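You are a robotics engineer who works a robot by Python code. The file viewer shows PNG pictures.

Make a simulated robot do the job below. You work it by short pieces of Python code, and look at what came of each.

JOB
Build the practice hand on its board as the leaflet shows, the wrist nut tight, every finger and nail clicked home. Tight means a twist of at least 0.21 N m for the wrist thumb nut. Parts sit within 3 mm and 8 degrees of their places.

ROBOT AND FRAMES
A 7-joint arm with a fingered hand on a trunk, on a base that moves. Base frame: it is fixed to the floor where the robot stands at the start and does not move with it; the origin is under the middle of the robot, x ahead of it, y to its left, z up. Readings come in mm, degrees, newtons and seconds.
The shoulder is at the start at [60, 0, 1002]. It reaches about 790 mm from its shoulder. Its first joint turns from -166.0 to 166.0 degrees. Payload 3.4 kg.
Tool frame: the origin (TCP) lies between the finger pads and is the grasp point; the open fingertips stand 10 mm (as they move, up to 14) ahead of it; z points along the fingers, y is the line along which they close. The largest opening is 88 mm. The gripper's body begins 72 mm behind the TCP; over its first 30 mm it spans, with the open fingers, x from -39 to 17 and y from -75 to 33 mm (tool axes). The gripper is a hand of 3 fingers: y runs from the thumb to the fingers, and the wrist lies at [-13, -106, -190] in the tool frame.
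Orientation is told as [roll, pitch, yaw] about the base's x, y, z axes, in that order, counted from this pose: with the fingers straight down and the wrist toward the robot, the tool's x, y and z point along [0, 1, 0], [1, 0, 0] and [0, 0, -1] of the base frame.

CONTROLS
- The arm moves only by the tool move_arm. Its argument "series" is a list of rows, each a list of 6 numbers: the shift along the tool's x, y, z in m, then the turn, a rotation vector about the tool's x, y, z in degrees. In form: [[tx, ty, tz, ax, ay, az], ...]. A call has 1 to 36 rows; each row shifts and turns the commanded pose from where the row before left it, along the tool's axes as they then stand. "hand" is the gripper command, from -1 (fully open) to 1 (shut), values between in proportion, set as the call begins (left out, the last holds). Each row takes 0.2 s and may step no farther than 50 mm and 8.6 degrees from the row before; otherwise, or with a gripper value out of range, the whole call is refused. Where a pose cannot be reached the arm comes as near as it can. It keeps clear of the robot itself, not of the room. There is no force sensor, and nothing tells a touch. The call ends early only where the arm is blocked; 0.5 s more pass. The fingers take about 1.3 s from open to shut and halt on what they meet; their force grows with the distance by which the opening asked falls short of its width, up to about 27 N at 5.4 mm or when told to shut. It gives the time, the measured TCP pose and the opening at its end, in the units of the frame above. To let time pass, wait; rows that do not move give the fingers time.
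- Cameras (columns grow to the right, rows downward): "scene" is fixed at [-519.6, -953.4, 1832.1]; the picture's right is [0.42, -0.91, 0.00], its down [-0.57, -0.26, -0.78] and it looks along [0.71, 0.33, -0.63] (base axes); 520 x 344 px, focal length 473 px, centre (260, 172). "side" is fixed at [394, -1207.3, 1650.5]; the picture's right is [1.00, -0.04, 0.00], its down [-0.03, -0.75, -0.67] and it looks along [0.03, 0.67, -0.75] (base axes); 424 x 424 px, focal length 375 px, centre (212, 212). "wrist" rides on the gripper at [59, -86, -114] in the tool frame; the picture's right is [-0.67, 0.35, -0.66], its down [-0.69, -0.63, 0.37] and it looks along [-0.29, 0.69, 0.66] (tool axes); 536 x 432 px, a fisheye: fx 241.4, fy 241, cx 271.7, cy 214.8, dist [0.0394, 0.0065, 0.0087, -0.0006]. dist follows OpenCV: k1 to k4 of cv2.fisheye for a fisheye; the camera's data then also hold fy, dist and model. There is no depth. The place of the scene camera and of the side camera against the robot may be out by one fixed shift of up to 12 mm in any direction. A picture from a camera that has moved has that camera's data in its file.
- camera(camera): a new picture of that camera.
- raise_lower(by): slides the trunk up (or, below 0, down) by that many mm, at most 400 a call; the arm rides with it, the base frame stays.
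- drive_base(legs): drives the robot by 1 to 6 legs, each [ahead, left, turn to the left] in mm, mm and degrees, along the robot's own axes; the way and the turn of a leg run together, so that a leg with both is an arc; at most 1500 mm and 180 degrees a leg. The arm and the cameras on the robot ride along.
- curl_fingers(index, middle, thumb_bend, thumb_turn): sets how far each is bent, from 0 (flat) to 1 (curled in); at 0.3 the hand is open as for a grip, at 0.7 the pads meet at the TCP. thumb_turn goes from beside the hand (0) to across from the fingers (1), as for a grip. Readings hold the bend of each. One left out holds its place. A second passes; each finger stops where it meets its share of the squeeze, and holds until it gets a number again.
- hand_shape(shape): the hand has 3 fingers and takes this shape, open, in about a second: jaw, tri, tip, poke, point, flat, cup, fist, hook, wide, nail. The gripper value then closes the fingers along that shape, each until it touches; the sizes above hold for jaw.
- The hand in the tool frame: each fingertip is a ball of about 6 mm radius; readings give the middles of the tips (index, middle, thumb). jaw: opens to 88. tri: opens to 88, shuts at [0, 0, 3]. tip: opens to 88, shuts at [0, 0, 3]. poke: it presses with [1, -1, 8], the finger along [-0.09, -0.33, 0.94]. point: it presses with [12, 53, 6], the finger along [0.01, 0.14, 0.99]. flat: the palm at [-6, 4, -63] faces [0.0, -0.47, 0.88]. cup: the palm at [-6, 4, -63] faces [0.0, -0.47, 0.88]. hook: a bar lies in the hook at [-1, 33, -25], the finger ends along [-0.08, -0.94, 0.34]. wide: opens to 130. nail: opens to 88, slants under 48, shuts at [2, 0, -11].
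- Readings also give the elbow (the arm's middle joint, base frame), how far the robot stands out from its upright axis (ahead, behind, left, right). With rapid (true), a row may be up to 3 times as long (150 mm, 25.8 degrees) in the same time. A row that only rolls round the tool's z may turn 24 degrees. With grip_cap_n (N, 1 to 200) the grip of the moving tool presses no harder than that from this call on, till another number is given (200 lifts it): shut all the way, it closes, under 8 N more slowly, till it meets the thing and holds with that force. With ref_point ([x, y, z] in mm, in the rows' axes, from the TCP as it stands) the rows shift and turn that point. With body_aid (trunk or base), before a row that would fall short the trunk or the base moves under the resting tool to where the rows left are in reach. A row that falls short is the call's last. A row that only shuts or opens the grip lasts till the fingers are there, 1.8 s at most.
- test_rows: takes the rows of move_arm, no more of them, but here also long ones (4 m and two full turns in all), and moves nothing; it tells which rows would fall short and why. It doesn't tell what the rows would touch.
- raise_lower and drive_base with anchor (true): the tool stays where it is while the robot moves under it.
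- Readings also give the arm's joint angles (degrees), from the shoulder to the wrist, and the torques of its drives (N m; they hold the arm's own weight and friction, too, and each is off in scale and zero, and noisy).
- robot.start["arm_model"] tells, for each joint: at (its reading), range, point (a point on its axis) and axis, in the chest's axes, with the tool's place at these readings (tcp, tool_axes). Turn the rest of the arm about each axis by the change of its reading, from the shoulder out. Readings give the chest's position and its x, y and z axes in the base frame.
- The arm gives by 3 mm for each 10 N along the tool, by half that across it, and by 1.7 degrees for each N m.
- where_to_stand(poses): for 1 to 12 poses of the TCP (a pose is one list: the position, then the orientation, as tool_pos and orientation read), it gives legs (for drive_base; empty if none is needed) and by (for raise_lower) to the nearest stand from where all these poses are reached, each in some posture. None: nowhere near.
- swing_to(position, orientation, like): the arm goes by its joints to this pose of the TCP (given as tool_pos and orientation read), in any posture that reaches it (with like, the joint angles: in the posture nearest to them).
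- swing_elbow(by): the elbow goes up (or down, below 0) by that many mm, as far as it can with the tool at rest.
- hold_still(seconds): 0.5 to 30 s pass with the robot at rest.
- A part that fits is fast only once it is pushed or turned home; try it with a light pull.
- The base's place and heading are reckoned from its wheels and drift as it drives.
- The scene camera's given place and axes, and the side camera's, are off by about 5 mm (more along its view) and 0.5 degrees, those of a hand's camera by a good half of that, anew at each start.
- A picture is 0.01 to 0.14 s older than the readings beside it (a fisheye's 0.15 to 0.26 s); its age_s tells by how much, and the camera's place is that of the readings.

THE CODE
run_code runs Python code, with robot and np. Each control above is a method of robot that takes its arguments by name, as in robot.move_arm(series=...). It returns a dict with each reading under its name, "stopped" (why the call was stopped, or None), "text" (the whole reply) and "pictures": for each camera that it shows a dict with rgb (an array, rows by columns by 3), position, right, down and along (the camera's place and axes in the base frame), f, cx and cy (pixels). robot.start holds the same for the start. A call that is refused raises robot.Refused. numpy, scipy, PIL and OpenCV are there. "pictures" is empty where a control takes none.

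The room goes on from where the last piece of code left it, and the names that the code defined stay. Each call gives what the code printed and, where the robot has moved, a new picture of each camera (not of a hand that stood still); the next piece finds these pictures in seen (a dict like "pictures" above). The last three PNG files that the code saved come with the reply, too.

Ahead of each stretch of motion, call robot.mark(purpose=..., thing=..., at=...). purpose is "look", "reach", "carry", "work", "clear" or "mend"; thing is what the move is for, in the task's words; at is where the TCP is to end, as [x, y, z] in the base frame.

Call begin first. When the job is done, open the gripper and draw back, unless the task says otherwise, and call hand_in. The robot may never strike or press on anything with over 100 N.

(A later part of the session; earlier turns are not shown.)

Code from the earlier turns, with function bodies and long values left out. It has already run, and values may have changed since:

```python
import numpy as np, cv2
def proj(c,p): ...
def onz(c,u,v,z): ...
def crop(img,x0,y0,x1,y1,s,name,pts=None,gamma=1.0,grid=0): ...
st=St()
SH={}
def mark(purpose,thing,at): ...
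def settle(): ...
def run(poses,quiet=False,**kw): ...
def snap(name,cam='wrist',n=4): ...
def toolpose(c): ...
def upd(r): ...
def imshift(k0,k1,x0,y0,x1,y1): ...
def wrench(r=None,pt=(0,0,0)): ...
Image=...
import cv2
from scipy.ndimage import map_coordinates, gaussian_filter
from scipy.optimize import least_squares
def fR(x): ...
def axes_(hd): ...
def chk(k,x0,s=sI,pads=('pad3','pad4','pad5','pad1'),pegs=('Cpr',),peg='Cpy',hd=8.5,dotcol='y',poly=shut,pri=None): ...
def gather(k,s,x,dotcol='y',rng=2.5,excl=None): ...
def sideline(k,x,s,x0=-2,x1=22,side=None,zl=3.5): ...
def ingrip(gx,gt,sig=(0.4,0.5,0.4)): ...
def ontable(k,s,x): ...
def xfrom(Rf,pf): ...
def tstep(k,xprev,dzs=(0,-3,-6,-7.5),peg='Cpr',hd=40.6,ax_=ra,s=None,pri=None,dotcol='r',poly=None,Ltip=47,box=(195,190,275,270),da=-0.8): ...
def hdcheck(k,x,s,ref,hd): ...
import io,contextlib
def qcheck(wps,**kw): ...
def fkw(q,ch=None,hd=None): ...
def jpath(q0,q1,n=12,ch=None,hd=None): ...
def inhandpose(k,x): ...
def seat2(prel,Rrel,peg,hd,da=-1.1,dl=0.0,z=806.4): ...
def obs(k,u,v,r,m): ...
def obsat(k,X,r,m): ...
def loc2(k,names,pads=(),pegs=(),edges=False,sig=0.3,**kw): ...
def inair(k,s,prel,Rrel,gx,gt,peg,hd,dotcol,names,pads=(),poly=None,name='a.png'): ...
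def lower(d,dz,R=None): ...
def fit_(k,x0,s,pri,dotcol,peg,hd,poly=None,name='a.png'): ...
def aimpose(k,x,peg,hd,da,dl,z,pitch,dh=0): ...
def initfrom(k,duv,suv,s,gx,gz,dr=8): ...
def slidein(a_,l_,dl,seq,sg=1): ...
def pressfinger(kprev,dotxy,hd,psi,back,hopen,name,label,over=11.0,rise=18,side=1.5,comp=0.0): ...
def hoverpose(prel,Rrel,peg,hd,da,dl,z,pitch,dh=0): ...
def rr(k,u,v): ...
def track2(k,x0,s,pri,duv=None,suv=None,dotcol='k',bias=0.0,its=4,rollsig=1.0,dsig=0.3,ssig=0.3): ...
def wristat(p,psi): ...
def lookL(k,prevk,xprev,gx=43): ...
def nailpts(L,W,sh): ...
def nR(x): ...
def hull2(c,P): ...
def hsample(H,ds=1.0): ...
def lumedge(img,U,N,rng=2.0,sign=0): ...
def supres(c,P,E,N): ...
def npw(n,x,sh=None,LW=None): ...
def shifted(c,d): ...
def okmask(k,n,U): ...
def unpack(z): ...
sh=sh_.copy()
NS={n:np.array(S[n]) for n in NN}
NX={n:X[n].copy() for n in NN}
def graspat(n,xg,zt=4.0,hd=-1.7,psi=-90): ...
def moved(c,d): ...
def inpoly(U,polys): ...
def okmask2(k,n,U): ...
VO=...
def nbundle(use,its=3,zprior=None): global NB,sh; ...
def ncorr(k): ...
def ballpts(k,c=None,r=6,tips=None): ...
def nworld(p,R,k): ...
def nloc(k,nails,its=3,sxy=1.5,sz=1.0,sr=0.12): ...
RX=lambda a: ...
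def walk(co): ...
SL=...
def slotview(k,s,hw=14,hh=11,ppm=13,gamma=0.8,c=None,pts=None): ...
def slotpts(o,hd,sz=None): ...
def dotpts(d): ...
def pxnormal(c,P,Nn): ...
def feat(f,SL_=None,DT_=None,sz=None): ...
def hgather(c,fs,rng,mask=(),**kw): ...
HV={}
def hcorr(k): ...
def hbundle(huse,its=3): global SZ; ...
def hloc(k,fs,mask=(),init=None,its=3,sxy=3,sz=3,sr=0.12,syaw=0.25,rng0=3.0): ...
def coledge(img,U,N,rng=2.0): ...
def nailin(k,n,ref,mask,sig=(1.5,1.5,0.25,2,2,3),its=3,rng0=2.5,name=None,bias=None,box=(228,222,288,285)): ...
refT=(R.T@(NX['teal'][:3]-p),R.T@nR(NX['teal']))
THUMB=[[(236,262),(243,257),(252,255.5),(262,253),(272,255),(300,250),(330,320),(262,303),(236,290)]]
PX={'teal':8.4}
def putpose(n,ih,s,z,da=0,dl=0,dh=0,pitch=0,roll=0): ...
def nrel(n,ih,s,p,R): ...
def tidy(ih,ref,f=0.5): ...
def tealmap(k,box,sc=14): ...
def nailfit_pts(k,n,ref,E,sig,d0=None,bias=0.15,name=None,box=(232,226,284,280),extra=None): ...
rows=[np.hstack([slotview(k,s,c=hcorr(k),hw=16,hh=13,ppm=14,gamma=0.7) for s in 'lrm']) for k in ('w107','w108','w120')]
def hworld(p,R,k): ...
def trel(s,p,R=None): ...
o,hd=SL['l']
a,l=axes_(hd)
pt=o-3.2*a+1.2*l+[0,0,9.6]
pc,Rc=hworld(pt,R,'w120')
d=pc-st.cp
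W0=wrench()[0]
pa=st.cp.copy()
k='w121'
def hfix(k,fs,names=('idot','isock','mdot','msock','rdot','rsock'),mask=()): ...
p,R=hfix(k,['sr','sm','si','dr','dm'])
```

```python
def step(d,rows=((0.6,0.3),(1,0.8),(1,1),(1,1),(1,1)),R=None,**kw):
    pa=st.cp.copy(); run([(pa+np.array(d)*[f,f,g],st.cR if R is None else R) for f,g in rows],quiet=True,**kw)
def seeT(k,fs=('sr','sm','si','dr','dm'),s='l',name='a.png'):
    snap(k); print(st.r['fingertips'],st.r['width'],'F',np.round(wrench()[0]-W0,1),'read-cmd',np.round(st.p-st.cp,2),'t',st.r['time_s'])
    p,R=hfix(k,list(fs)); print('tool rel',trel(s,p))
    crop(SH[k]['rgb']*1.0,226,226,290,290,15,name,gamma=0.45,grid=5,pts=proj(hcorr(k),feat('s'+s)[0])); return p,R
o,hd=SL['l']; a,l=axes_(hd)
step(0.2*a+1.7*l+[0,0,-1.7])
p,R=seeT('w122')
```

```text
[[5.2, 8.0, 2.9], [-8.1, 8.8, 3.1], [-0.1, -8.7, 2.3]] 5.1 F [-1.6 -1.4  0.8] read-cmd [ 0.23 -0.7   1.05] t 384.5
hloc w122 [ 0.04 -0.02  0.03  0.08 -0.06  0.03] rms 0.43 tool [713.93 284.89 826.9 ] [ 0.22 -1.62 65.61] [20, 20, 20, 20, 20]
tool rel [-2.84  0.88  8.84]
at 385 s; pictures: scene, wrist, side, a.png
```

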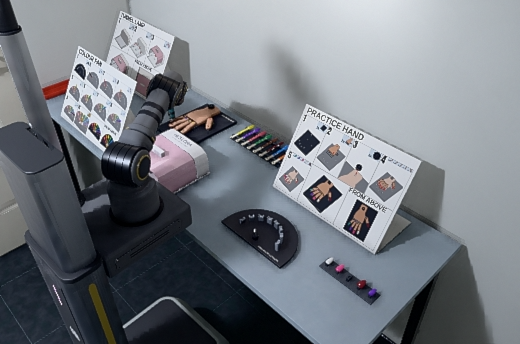

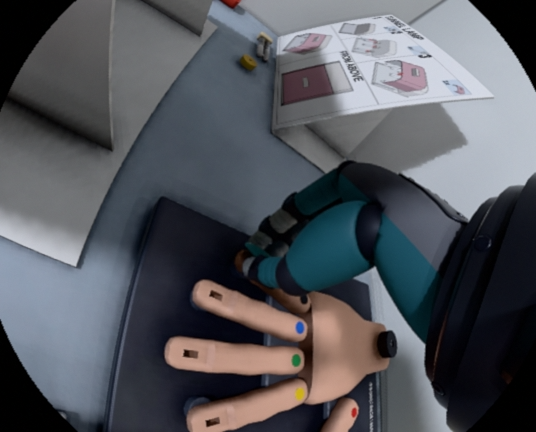

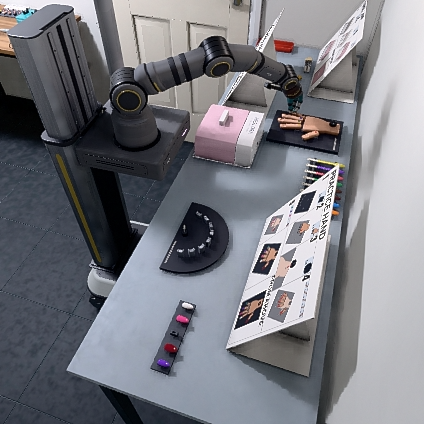

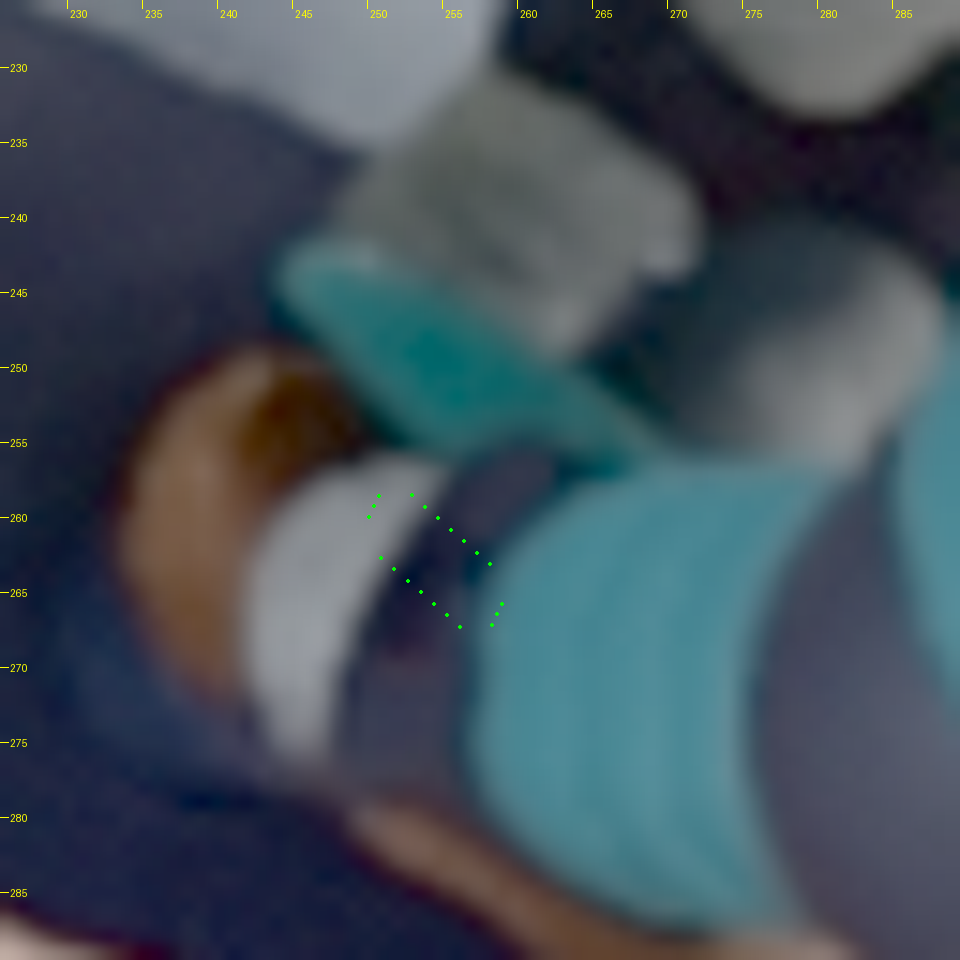

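```python
step(-0.2*a+0.2*l+[0,0,-1.6])
p,R=seeT('w123')
print(imshift('w122','w123',250,243,262,254),imshift('w122','w123',246,262,275,280),imshift('w122','w123',252,226,275,243))
```

```text
[[5.2, 8.0, 2.9], [-8.1, 8.8, 3.1], [-0.1, -8.7, 2.3]] 5.1 F [-1.5 -1.5  0.4] read-cmd [-0.89 -0.23  2.45] t 385.6
hloc w123 [-0.04 -0.    0.03  0.03 -0.07  0.03] rms 0.4 tool [713.05 285.22 826.11] [ 0.25 -1.64 65.54] [20, 20, 20, 20, 20]
tool rel [-3.78  0.82  8.04]
(array([-0.01, -0.16]), 0.992) (array([ 0.01, -0.08]), 0.999) (array([-0.01, -0.02]), 0.999)
at 386 s; pictures: scene, wrist, side, a.png
```

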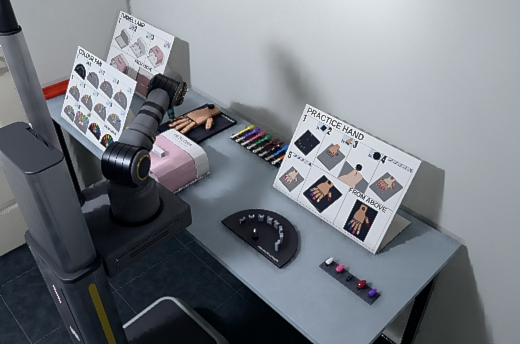

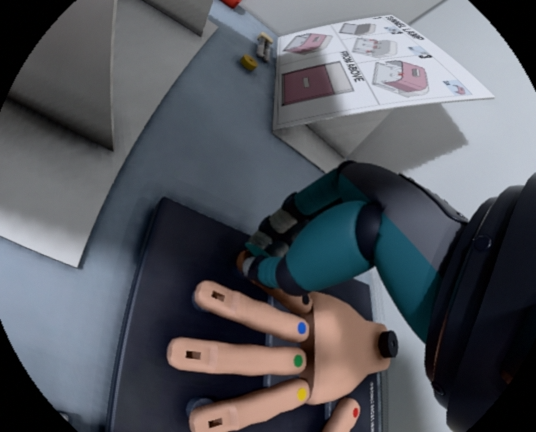

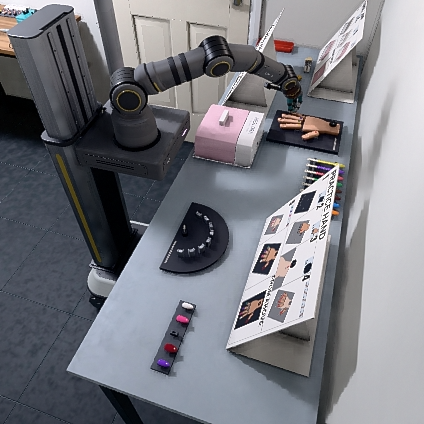

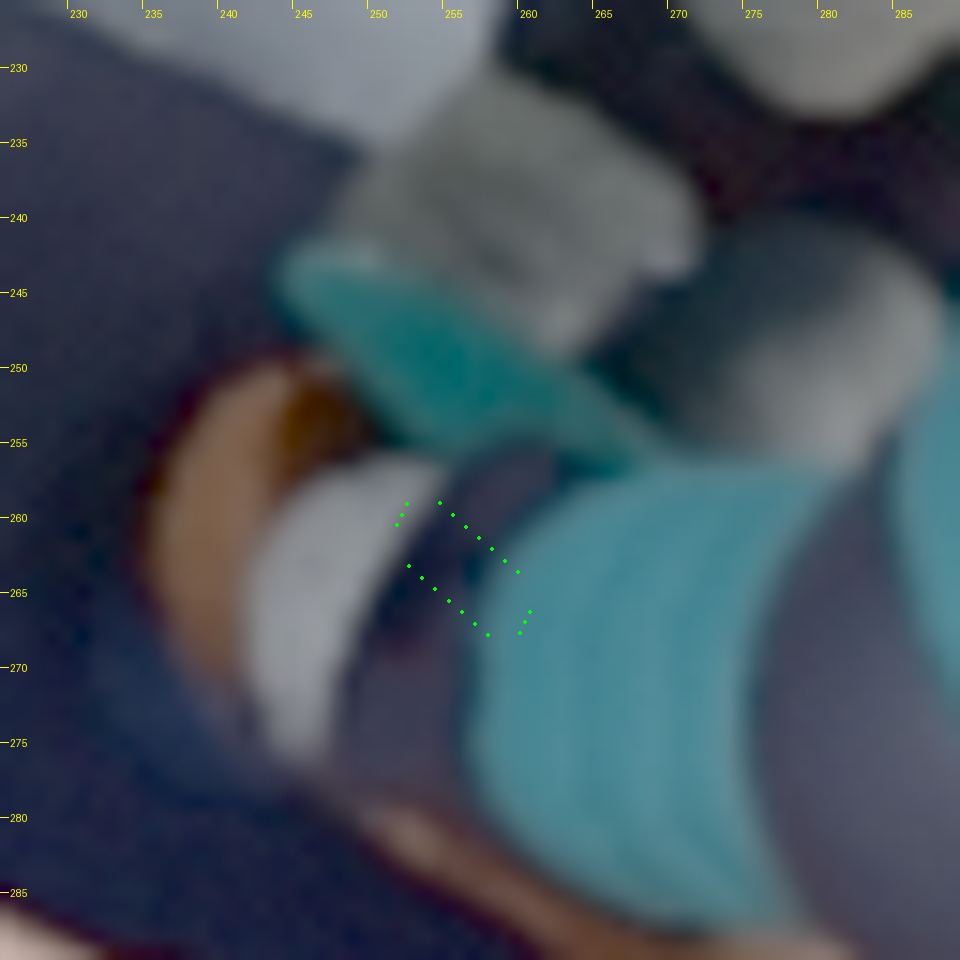

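```python
step(0.6*a+0.1*l+[0,0,-1.6])
p,R=seeT('w124')
print(imshift('w123','w124',250,243,262,254),imshift('w123','w124',246,262,275,280),imshift('w123','w124',252,226,275,243))
```

```text
[[5.2, 8.0, 2.9], [-8.1, 8.8, 3.1], [-0.1, -8.7, 2.3]] 5.2 F [-1.4 -1.2  1.5] read-cmd [-0.24  0.05  2.65] t 387.1
hloc w124 [-0.23  0.01  0.3   0.15 -0.03  0.1 ] rms 0.5 tool [713.01 284.42 824.39] [ 0.26 -1.78 65.64] [20, 20, 20, 20, 20]
tool rel [-3.48  0.07  6.32]
(array([0.33, 0.28]), 0.951) (array([ 0.13, -0.09]), 0.994) (array([-0.03, -0.09]), 0.996)
at 387 s; pictures: scene, wrist, side, a.png
```

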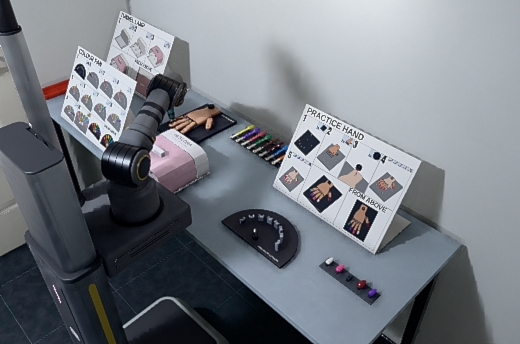

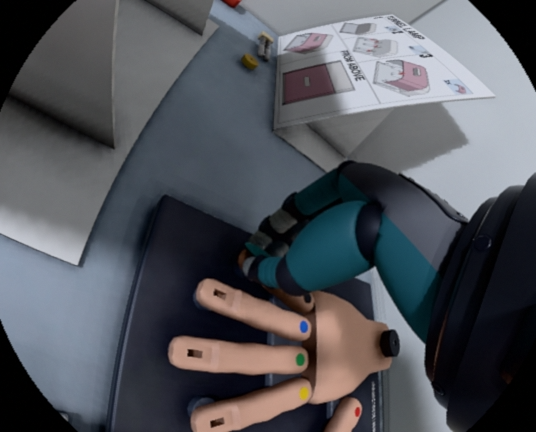

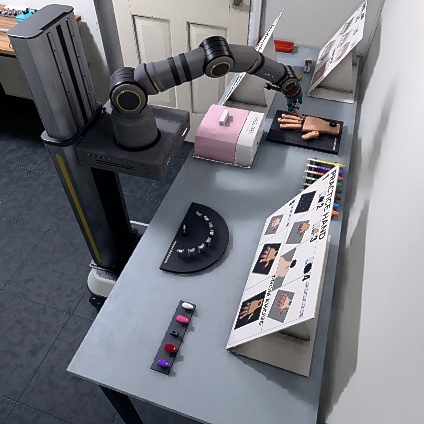

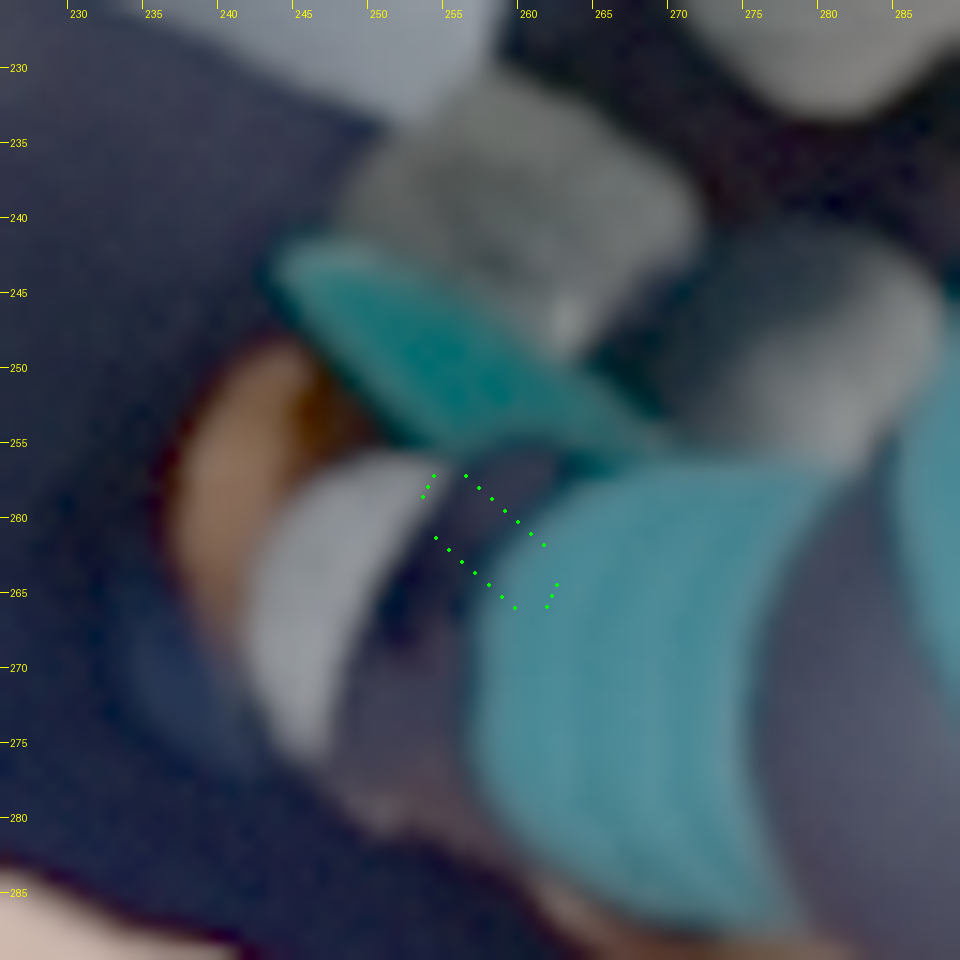

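```python
mark('mend','teal nail',st.cp)
upd(robot.curl_fingers(thumb_bend=0.635)); print(st.r['bend'],st.r['shape'])
p,R=seeT('w125')
```

```text
[0.67, 0.67, 0.64, 1.0] fingers
[[4.8, 7.8, 4.6], [-8.1, 8.8, 3.1], [0.0, -12.1, 2.3]] 7.1 F [-1.4 -0.1  1.2] read-cmd [-0.27 -0.18  2.25] t 388.4
hloc w125 [ 0.05  0.04 -0.05 -0.05 -0.07 -0.02] rms 0.46 tool [713.03 284.19 823.7 ] [ 0.17 -1.57 65.55] [20, 20, 20, 20, 20]
tool rel [-3.37 -0.13  5.63]
at 388 s; pictures: scene, wrist, side, a.png
```

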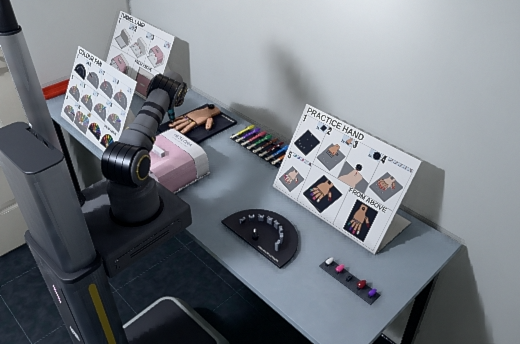

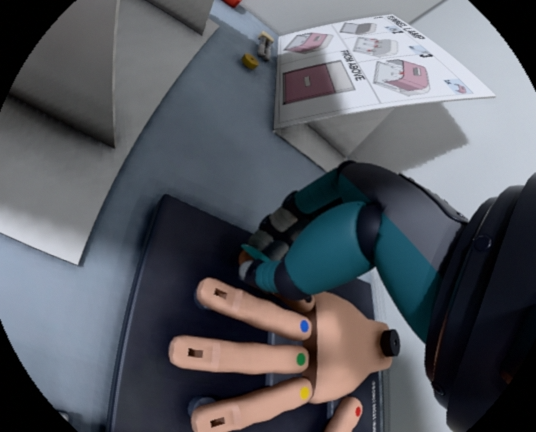

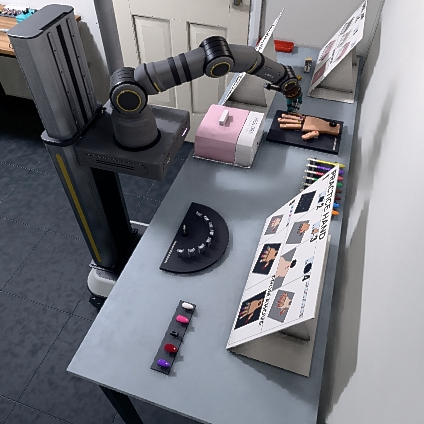

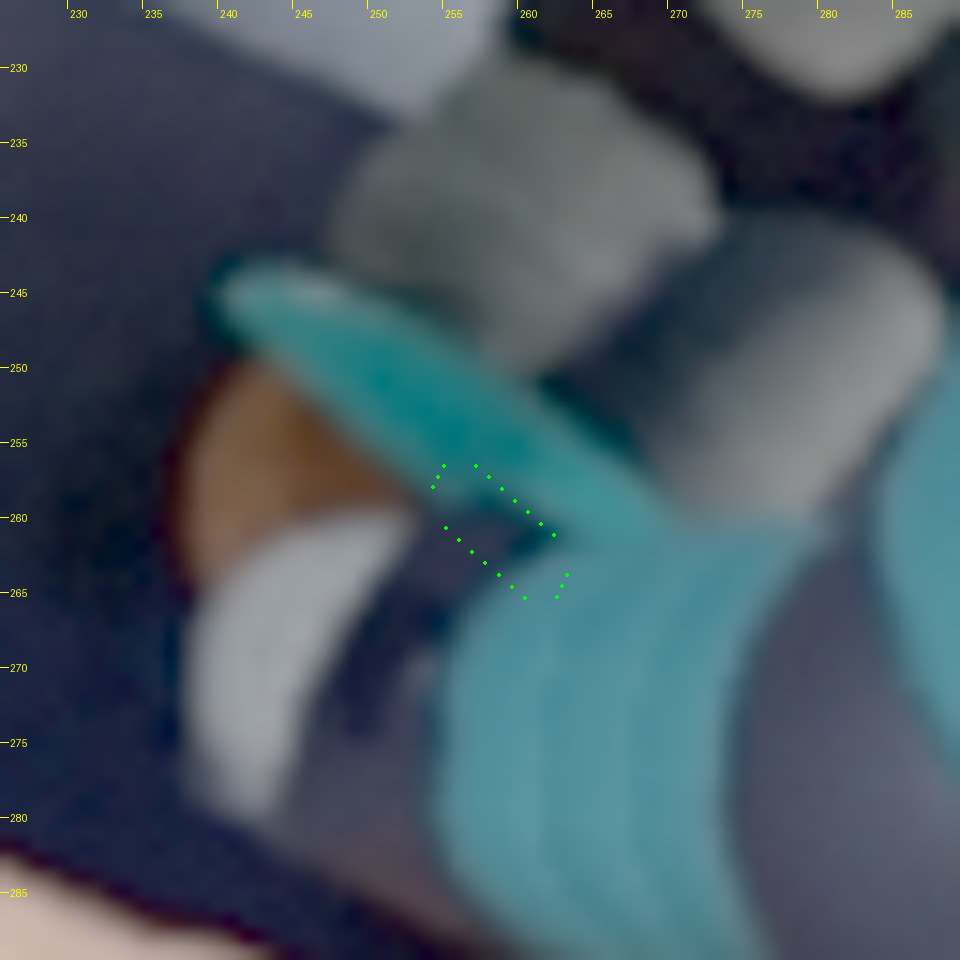

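```python
E125=[(239.7,244.3),(240,246.3),(242,248.3),(244.5,250.3),(247,252.7),(250,255.3),(252.5,257.3),(255,259.3),(241.5,242.9),(244,242.7),(247,243.3),(250,244.3),(253,245.8),(256,247.9),(259,250),(262,252.3),(265,254.8),(268,257.2),(270,259.2)]
PL=5.0
def pegcorners(n,ih,s,p,R):
    o,hd=SL[s]; a,l=axes_(hd); out={}
    for nm,q in (('rear-far',[PX[n]-3.5,-1.5,-PL]),('front-far',[PX[n]+3.5,-1.5,-PL]),('rear-near',[PX[n]-3.5,1.5,-PL]),('front-near',[PX[n]+3.5,1.5,-PL]),('far rim',[9,-NS[n][1]/2,0]),('near rim',[9,NS[n][1]/2,0]),('point',[NS[n][0],0,0])):
        v=p+R@(ih[0]+ih[1]@np.array(q))-o; out[nm]=np.round([v@a,v@l,v[2]],1).tolist()
    return out
p,R=toolpose(hcorr('w125'))
for dz in (-3,-2,-1,0):
    ref=(refT[0]+np.array([-0.37,0.76,1])*dz*0+[0,0,dz],refT[1])
    ih=nailfit_pts('w125','teal',ref,E125,(2.5,3,0.1,40,15,8),d0=np.array([0,0,0,30,0,0.]),name='a.png' if dz==-2 else None)
    print('  ',nrel('teal',ih,'l',p,R),pegcorners('teal',ih,'l',p,R))
    if dz==-2: ih125=ih
```

```text
w125 [ 2.58 -1.03  0.   31.81  2.35  7.34] cost 6.29 sd [0.26 0.12 0.1  1.3  2.03 3.33]
   [-2.5  -1.19  4.2   7.24 -0.25 31.87] {'rear-far': [1.2, -2.1, -0.8], 'front-far': [-5.8, -3.0, -0.9], 'rear-near': [1.5, -4.6, 0.8], 'front-near': [-5.5, -5.5, 0.7], 'far rim': [-3.7, 3.3, 1.4], 'near rim': [-2.5, -5.8, 7.0], 'point': [-18.4, -3.2, 4.1]}
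w125 [ 2.13 -0.28  0.   31.36  3.08  6.39] cost 6.1 sd [0.25 0.12 0.1  1.31 2.01 3.28]
   [-2.04 -0.45  3.28  6.53 -1.22 31.47] {'rear-far': [1.7, -1.4, -1.7], 'front-far': [-5.3, -2.2, -1.8], 'rear-near': [1.9, -3.9, -0.1], 'front-near': [-5.0, -4.7, -0.3], 'far rim': [-3.1, 4.0, 0.5], 'near rim': [-2.2, -5.1, 6.1], 'point': [-18.0, -2.3, 2.9]}
w125 [ 1.7   0.48  0.   30.94  3.98  5.2 ] cost 5.99 sd [0.25 0.12 0.1  1.31 2.23 3.5 ]
   [-1.6   0.28  2.37  5.63 -2.41 31.09] {'rear-far': [2.2, -0.6, -2.5], 'front-far': [-4.7, -1.3, -2.8], 'rear-near': [2.4, -3.2, -1.0], 'front-near': [-4.6, -3.9, -1.3], 'far rim': [-2.5, 4.8, -0.4], 'near rim': [-1.9, -4.4, 5.1], 'point': [-17.5, -1.3, 1.7]}
w125 [ 1.27  1.23 -0.   30.49  4.57  4.51] cost 5.96 sd [0.25 0.12 0.1  1.33 2.21 3.42]
   [-1.16  1.03  1.43  5.13 -3.18 30.67] {'rear-far': [2.7, 0.1, -3.4], 'front-far': [-4.3, -0.5, -3.8], 'rear-near': [2.9, -2.5, -1.9], 'front-near': [-4.1, -3.1, -2.3], 'far rim': [-2.0, 5.6, -1.3], 'near rim': [-1.5, -3.6, 4.1], 'point': [-17.1, -0.4, 0.5]}
at 388 s; pictures: a.png
```

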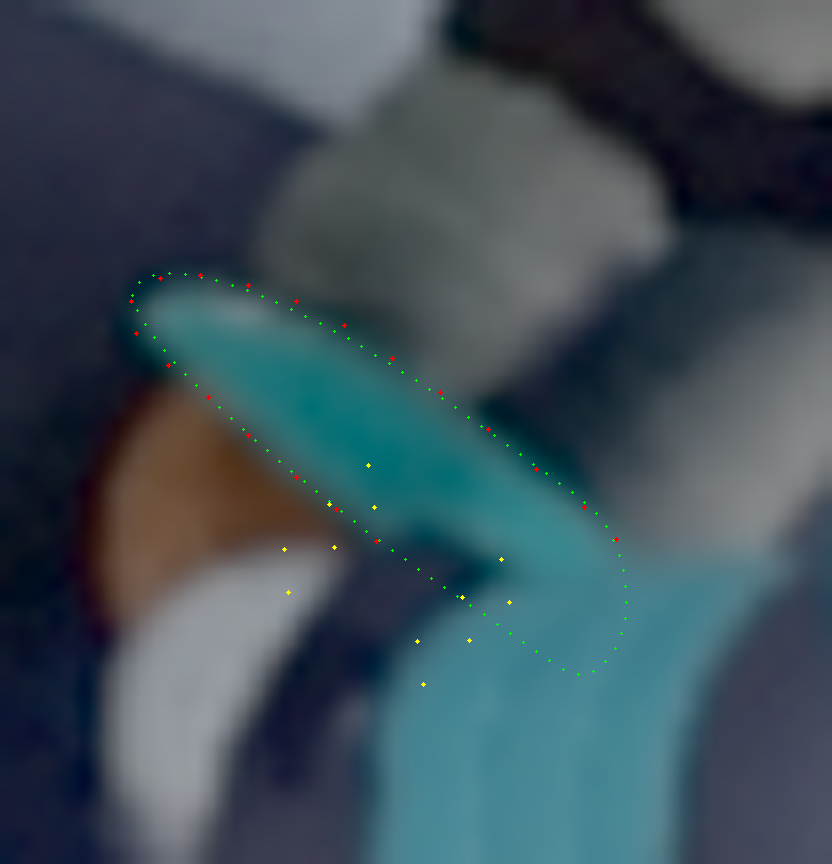

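```python
upd(robot.curl_fingers(thumb_bend=0.648)); print(st.r['bend'],st.r['shape'])
p,R=seeT('w126',name='b.png')
print(imshift('w125','w126',241,241,262,256),imshift('w125','w126',243,264,275,282),imshift('w125','w126',252,226,275,243))
```

```text
[0.67, 0.67, 0.64, 1.0] fingers
[[4.8, 7.8, 4.6], [-8.1, 8.8, 3.1], [0.0, -12.1, 2.3]] 7.0 F [-1.3 -0.4  1.6] read-cmd [-0.27 -0.18  2.35] t 389.3
hloc w126 [ 0.05  0.04 -0.02 -0.05 -0.05 -0.03] rms 0.38 tool [713.09 284.21 823.82] [ 0.2  -1.56 65.52] [20, 20, 20, 20, 20]
tool rel [-3.32 -0.08  5.75]
(array([-0.37,  0.21]), 0.972) (array([-0.2 ,  1.59]), 0.996) (array([-1.26,  1.71]), 0.964)
at 389 s; pictures: scene, wrist, side, b.png
```

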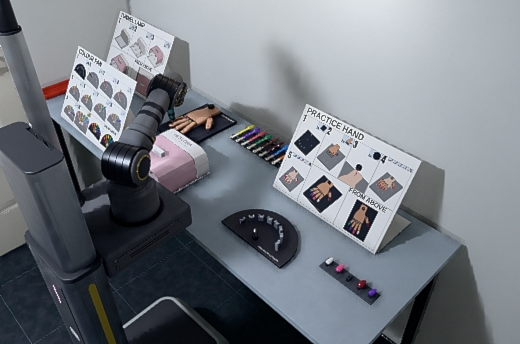

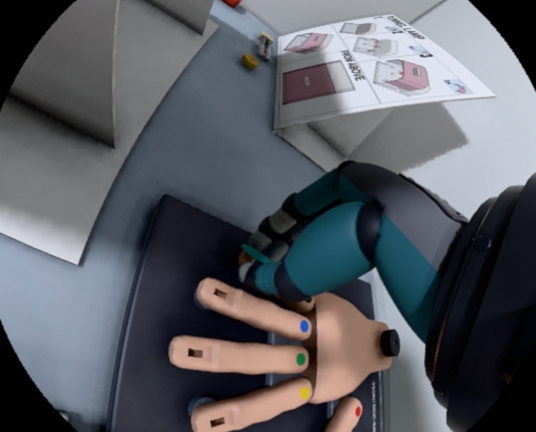

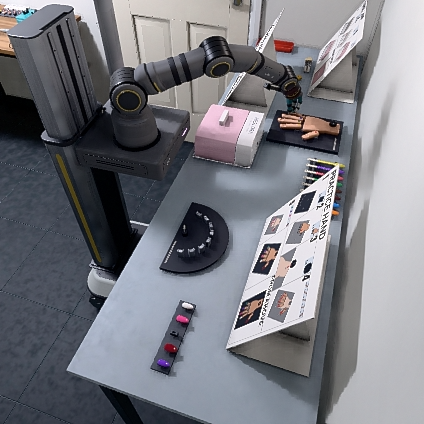

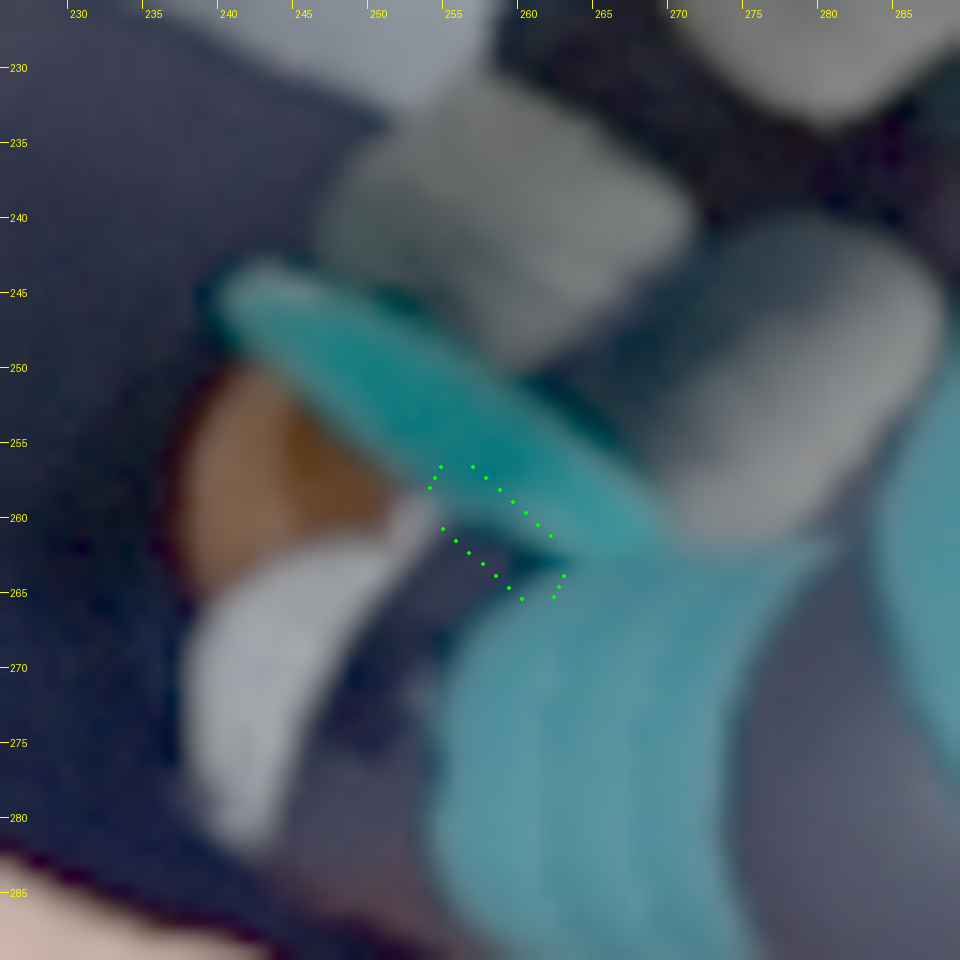

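```python
snap('w127'); HV['w127']=HV['w126']
print(imshift('w126','w127',241,241,262,256),imshift('w126','w127',243,264,275,282),imshift('w126','w127',252,226,275,243))
crop(SH['w127']['rgb']*1.0,236,238,276,272,26,'a.png',gamma=0.55,grid=5)
crop(SH['w125']['rgb']*1.0,236,238,276,272,26,'b.png',gamma=0.55,grid=5)
crop(SH['w124']['rgb']*1.0,236,238,276,272,26,'c.png',gamma=0.55,grid=5)
print(st.r['text'])
```

```text
(array([-0.03, -0.  ]), 0.999) (array([ 0.  , -0.03]), 1.0) (array([0., 0.]), 0.999)
time_s: 389.3
tool_pos: [769.9, 30.5, 822.8]
orientation: [0.2, -1.7, 45.9]
width: 7.0
shape: fingers
bend: [0.67, 0.67, 0.64, 1.0]
fingertips: [[4.8, 7.8, 4.6], [-8.1, 8.8, 3.1], [0.0, -12.1, 2.3]]
joint angles: [-24.3, 67.0, 25.4, 61.3, -2.8, 21.3, -34.5]
joint torques: [0.2, -12.06, 1.96, -4.02, 0.0, -0.14, 0.01]
elbow: [457.2, -193.7, 1151.6]
trunk travel left (down, up): [-550.0, 40.0]
robot x, y, heading: [151.8, -213.9, -19.1]
stands out: [539.0, 267.0, 467.0, 271.0]
chest position: [151.4, -211.0, 1077.1]
chest axes: [[0.9462, -0.3236, 0.0001], [0.3236, 0.9462, -0.0012], [0.0003, 0.0011, 1.0]]
at 389 s; pictures: a.png, b.png, c.png
```

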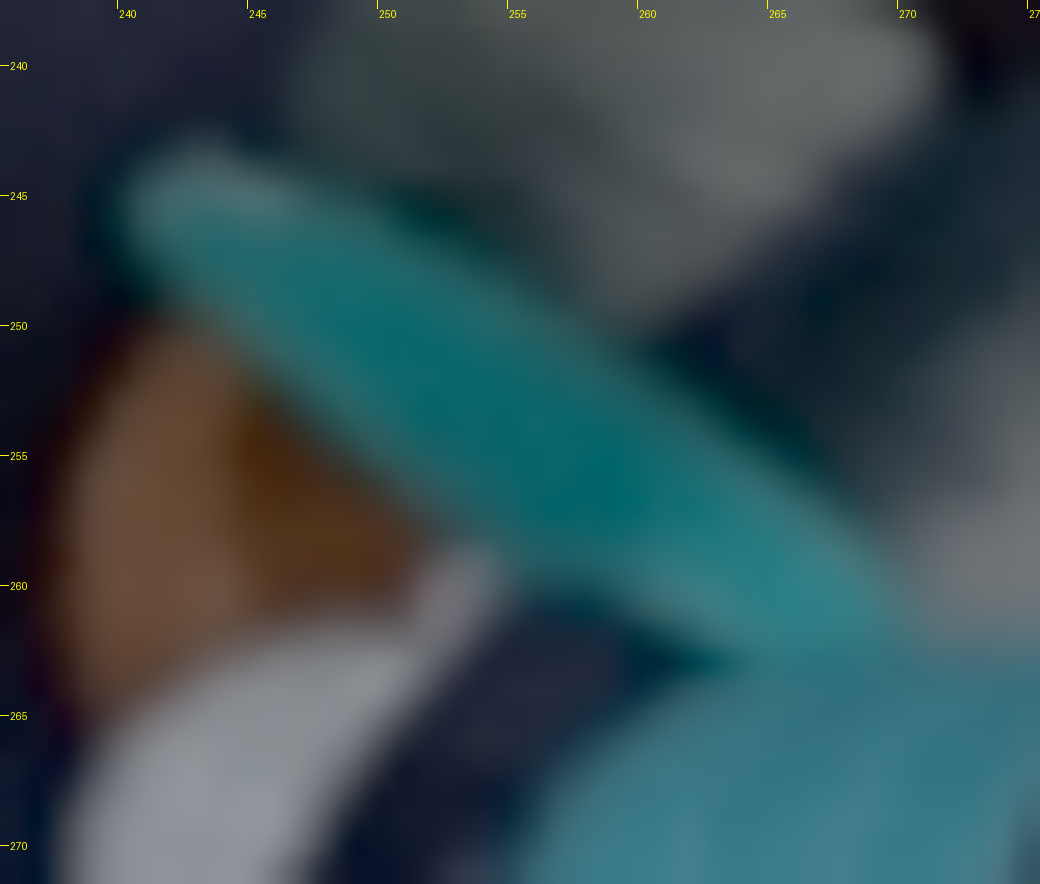

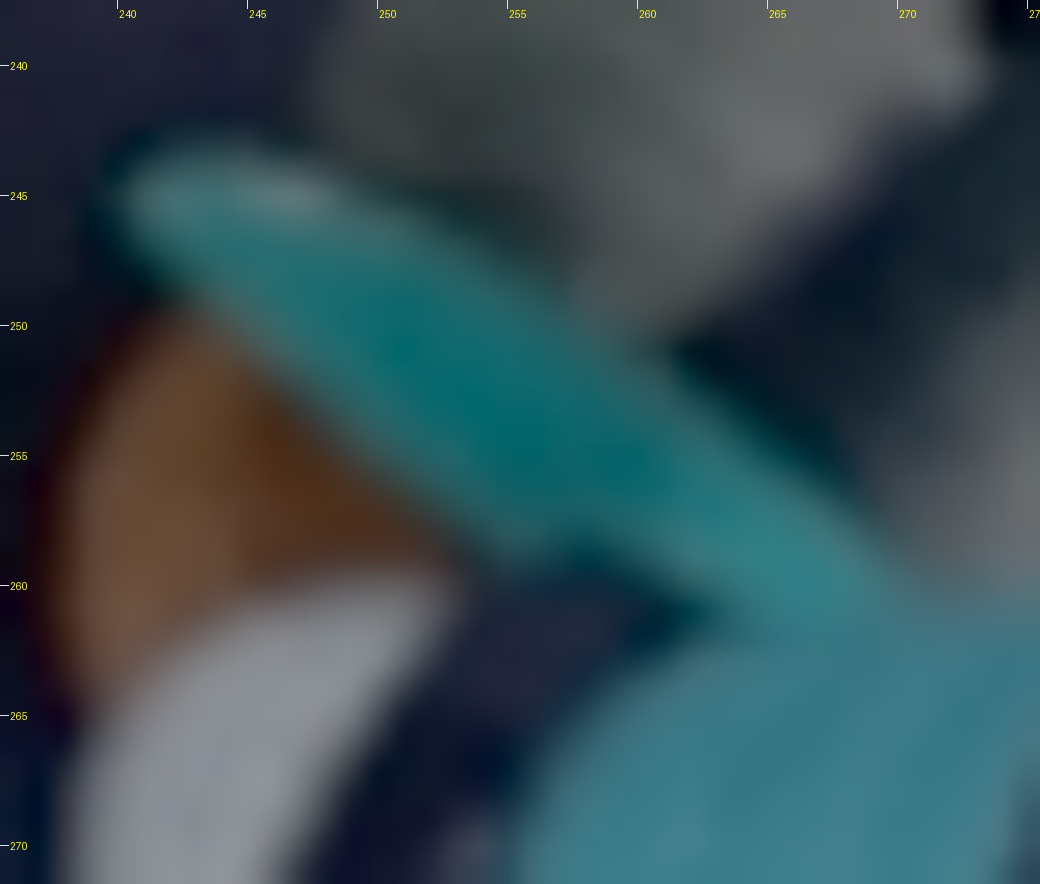

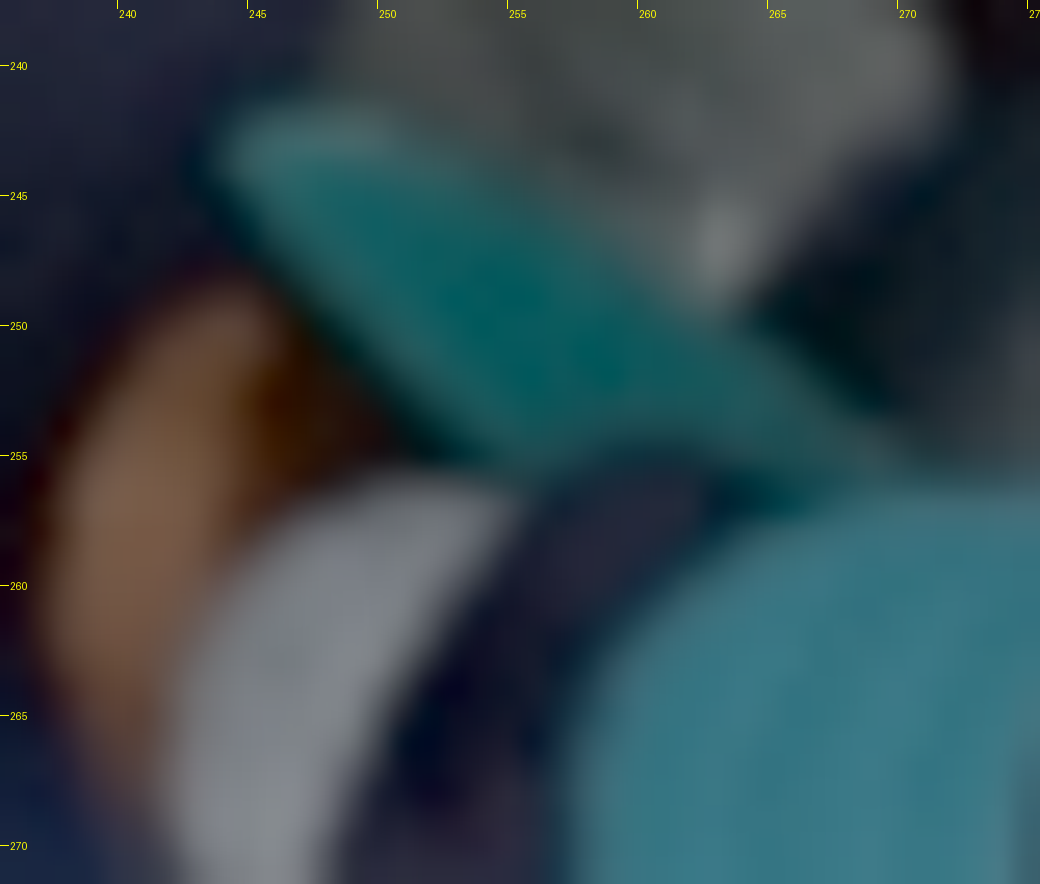

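```python
c=hcorr('w126'); print(trel('l',onz(c,251.3,259.6,SL['l'][0][2])))
E127=[(239.8,244.5),(240.1,246.6),(242,248.7),(244.5,250.9),(247,253.1),(250,255.7),(252.5,257.7),(255,259.4),(241.5,243.1),(244,242.9),(247,243.8),(250,244.9),(253,246.5),(256,248.6),(259,250.7),(262,253.0),(265,255.3),(268,257.7),(270,259.9)]
def standfit(k,n,s,E,x0,cons,name=None,bias=0.15,box=(232,226,284,280),c=None,pegpx=None):
    """x: peg-centre on the base (axial, lateral, height over the bed), yaw, point-up pitch, roll, PX, PL"""
    c=hcorr(k) if c is None else c; o,hd=SL[s]; a,l=axes_(hd); B=nailpts(*NS[n],sh)*0.99; E=np.array(E,float); an=np.linspace(0,2*np.pi,180,endpoint=False); Nn=np.c_[np.cos(an),np.sin(an)]
    def pose(x):
        Rn=nR([0,0,0,hd+180+x[3],x[4],x[5]]); return o+x[0]*a+x[1]*l+[0,0,x[2]]-Rn@np.array([x[6],0,0]),Rn
    def corners(x):
        pn,Rn=pose(x); return {nm:pn+Rn@np.array(q) for nm,q in (('rf',[x[6]-3.5,-1.5,-x[7]]),('ff',[x[6]+3.5,-1.5,-x[7]]),('rn',[x[6]-3.5,1.5,-x[7]]),('fn',[x[6]+3.5,1.5,-x[7]]),('far',[9,-NS[n][1]/2,0]),('near',[9,NS[n][1]/2,0]),('pt',[NS[n][0],0,0]))}
    def f(x):
        pn,Rn=pose(x); h=(np.asarray(proj(c,B@Rn.T+pn))@Nn.T).max(0); r=((E@Nn.T)-h).max(1)-bias; C=corners(x)
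        ex=[] if pegpx is None else (np.array(proj(c,C['ff']))-pegpx)/0.5
        return np.r_[r/0.35,cons(x,{k_:v[2]-o[2] for k_,v in C.items()}),(x[6]-PX[n])/0.6,(x[7]-PL)/0.5,ex]
    sol=least_squares(f,np.r_[x0,PX[n],PL],loss='soft_l1',f_scale=1.5); x=sol.x
    print(k,np.round(x,2),'cost',round(sol.cost,2)); print('  ',{k_:trel(s,v).round(1).tolist() for k_,v in corners(x).items()})
    if name:
        pn,Rn=pose(x); sc=16; x0_,y0,x1,y1=box; im=cv2.resize((255*(c['rgb'][y0:y1,x0_:x1]/255.)**0.5).astype(np.uint8),None,fx=sc,fy=sc,interpolation=cv2.INTER_CUBIC)
        t=lambda p:(int(round((p[0]-x0_+0.5)*sc)),int(round((p[1]-y0+0.5)*sc)))
        for p in hsample(hull2(c,B@Rn.T+pn),1.0)[0]: cv2.circle(im,t(p),1,(0,255,0),-1)
        for k_,v in corners(x).items():
            if len(k_)==2 and k_!='pt': cv2.circle(im,t(proj(c,v)),3,(255,255,0),-1)
        for p in proj(c,feat('s'+s)[0]): cv2.circle(im,t(p),1,(0,128,255),-1)
        for p in E: cv2.circle(im,t(p),2,(255,0,0),-1)
        Image.fromarray(im).save(name)
    return x
PL=4.8
x127=standfit('w126','teal','l',E127,[-2.5,-1.5,4.5,5,0,31],lambda x,h:[h['rf']/0.3,h['ff']/0.3,x[3]/8],name='a.png',pegpx=(251.3,259.6))
x_=standfit('w126','teal','l',E127,[-2.5,-1.5,4.5,5,0,31],lambda x,h:[min(h['rf'],h['ff'])/0.3,x[4]/15,x[3]/8],pegpx=(251.3,259.6))
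```

```text
[-5.06 -2.98  0.  ]
w126 [-1.94 -1.62  4.59  5.39 -1.85 32.24  7.86  4.48] cost 4.55
   {'rf': [1.8, -2.4, 0.1], 'ff': [-5.2, -3.0, -0.1], 'rn': [2.0, -4.9, 1.7], 'fn': [-5.0, -5.6, 1.5], 'far': [-3.4, 2.8, 1.7], 'near': [-2.7, -6.3, 7.4], 'pt': [-18.4, -3.2, 4.0]}
w126 [-2.05 -1.8   4.76  3.91 -3.44 32.26  8.    4.45] cost 4.33
   {'rf': [1.8, -2.6, 0.4], 'ff': [-5.2, -3.1, -0.0], 'rn': [1.9, -5.2, 2.0], 'fn': [-5.1, -5.7, 1.6], 'far': [-3.2, 2.7, 1.8], 'near': [-2.9, -6.4, 7.6], 'pt': [-18.4, -2.9, 3.8]}
at 389 s; pictures: a.png
```

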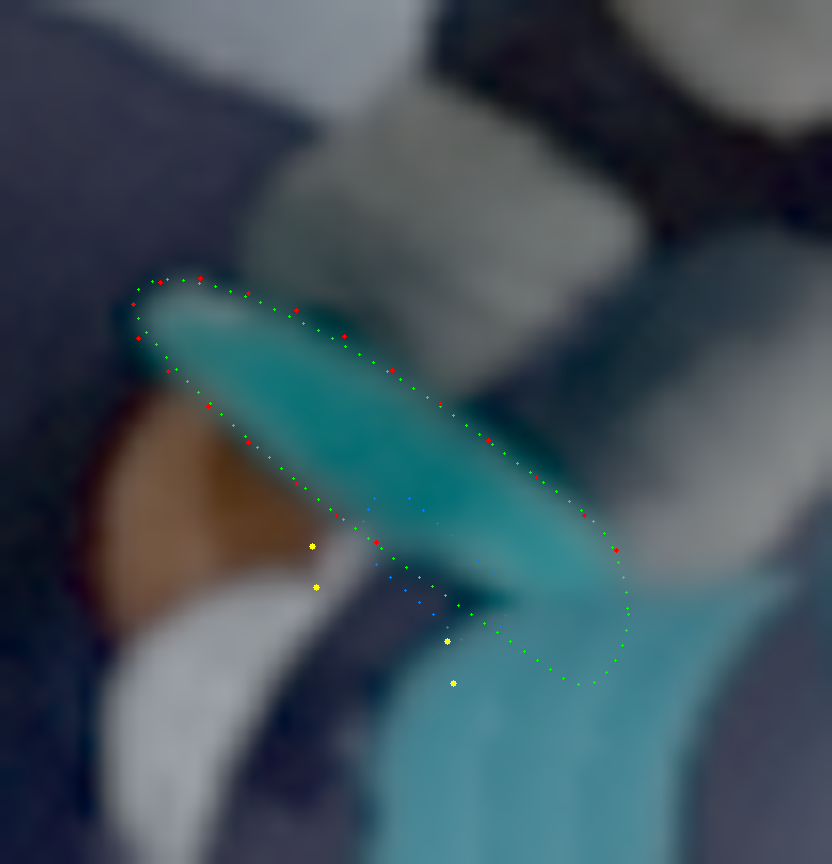

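```python
upd(robot.curl_fingers(thumb_bend=0.668)); settle(); print(st.r['bend'],st.r['shape'])
p,R=seeT('w128',name='b.png')
print(imshift('w127','w128',241,241,262,256),imshift('w127','w128',243,266,275,282),imshift('w127','w128',252,226,275,243))
crop(SH['w128']['rgb']*1.0,236,238,276,272,26,'a.png',gamma=0.55,grid=5)
```

```text
[0.67, 0.67, 0.66, 1.0] fingers
[[4.8, 7.8, 4.6], [-8.1, 8.8, 3.1], [0.2, -11.3, 1.5]] 5.3 F [-1.4 -0.4  1.8] read-cmd [-0.24 -0.27  2.35] t 390.7
hloc w128 [ 0.08  0.04 -0.05 -0.05 -0.06 -0.02] rms 0.4 tool [713.08 284.23 823.83] [ 0.19 -1.57 65.52] [20, 20, 20, 20, 20]
tool rel [-3.34 -0.07  5.76]
(array([ 0.77, -1.11]), 0.901) (array([ 0.96, -2.75]), 0.989) (array([0.05, 0.02]), 0.997)
at 391 s; pictures: scene, wrist, side, b.png, a.png
```

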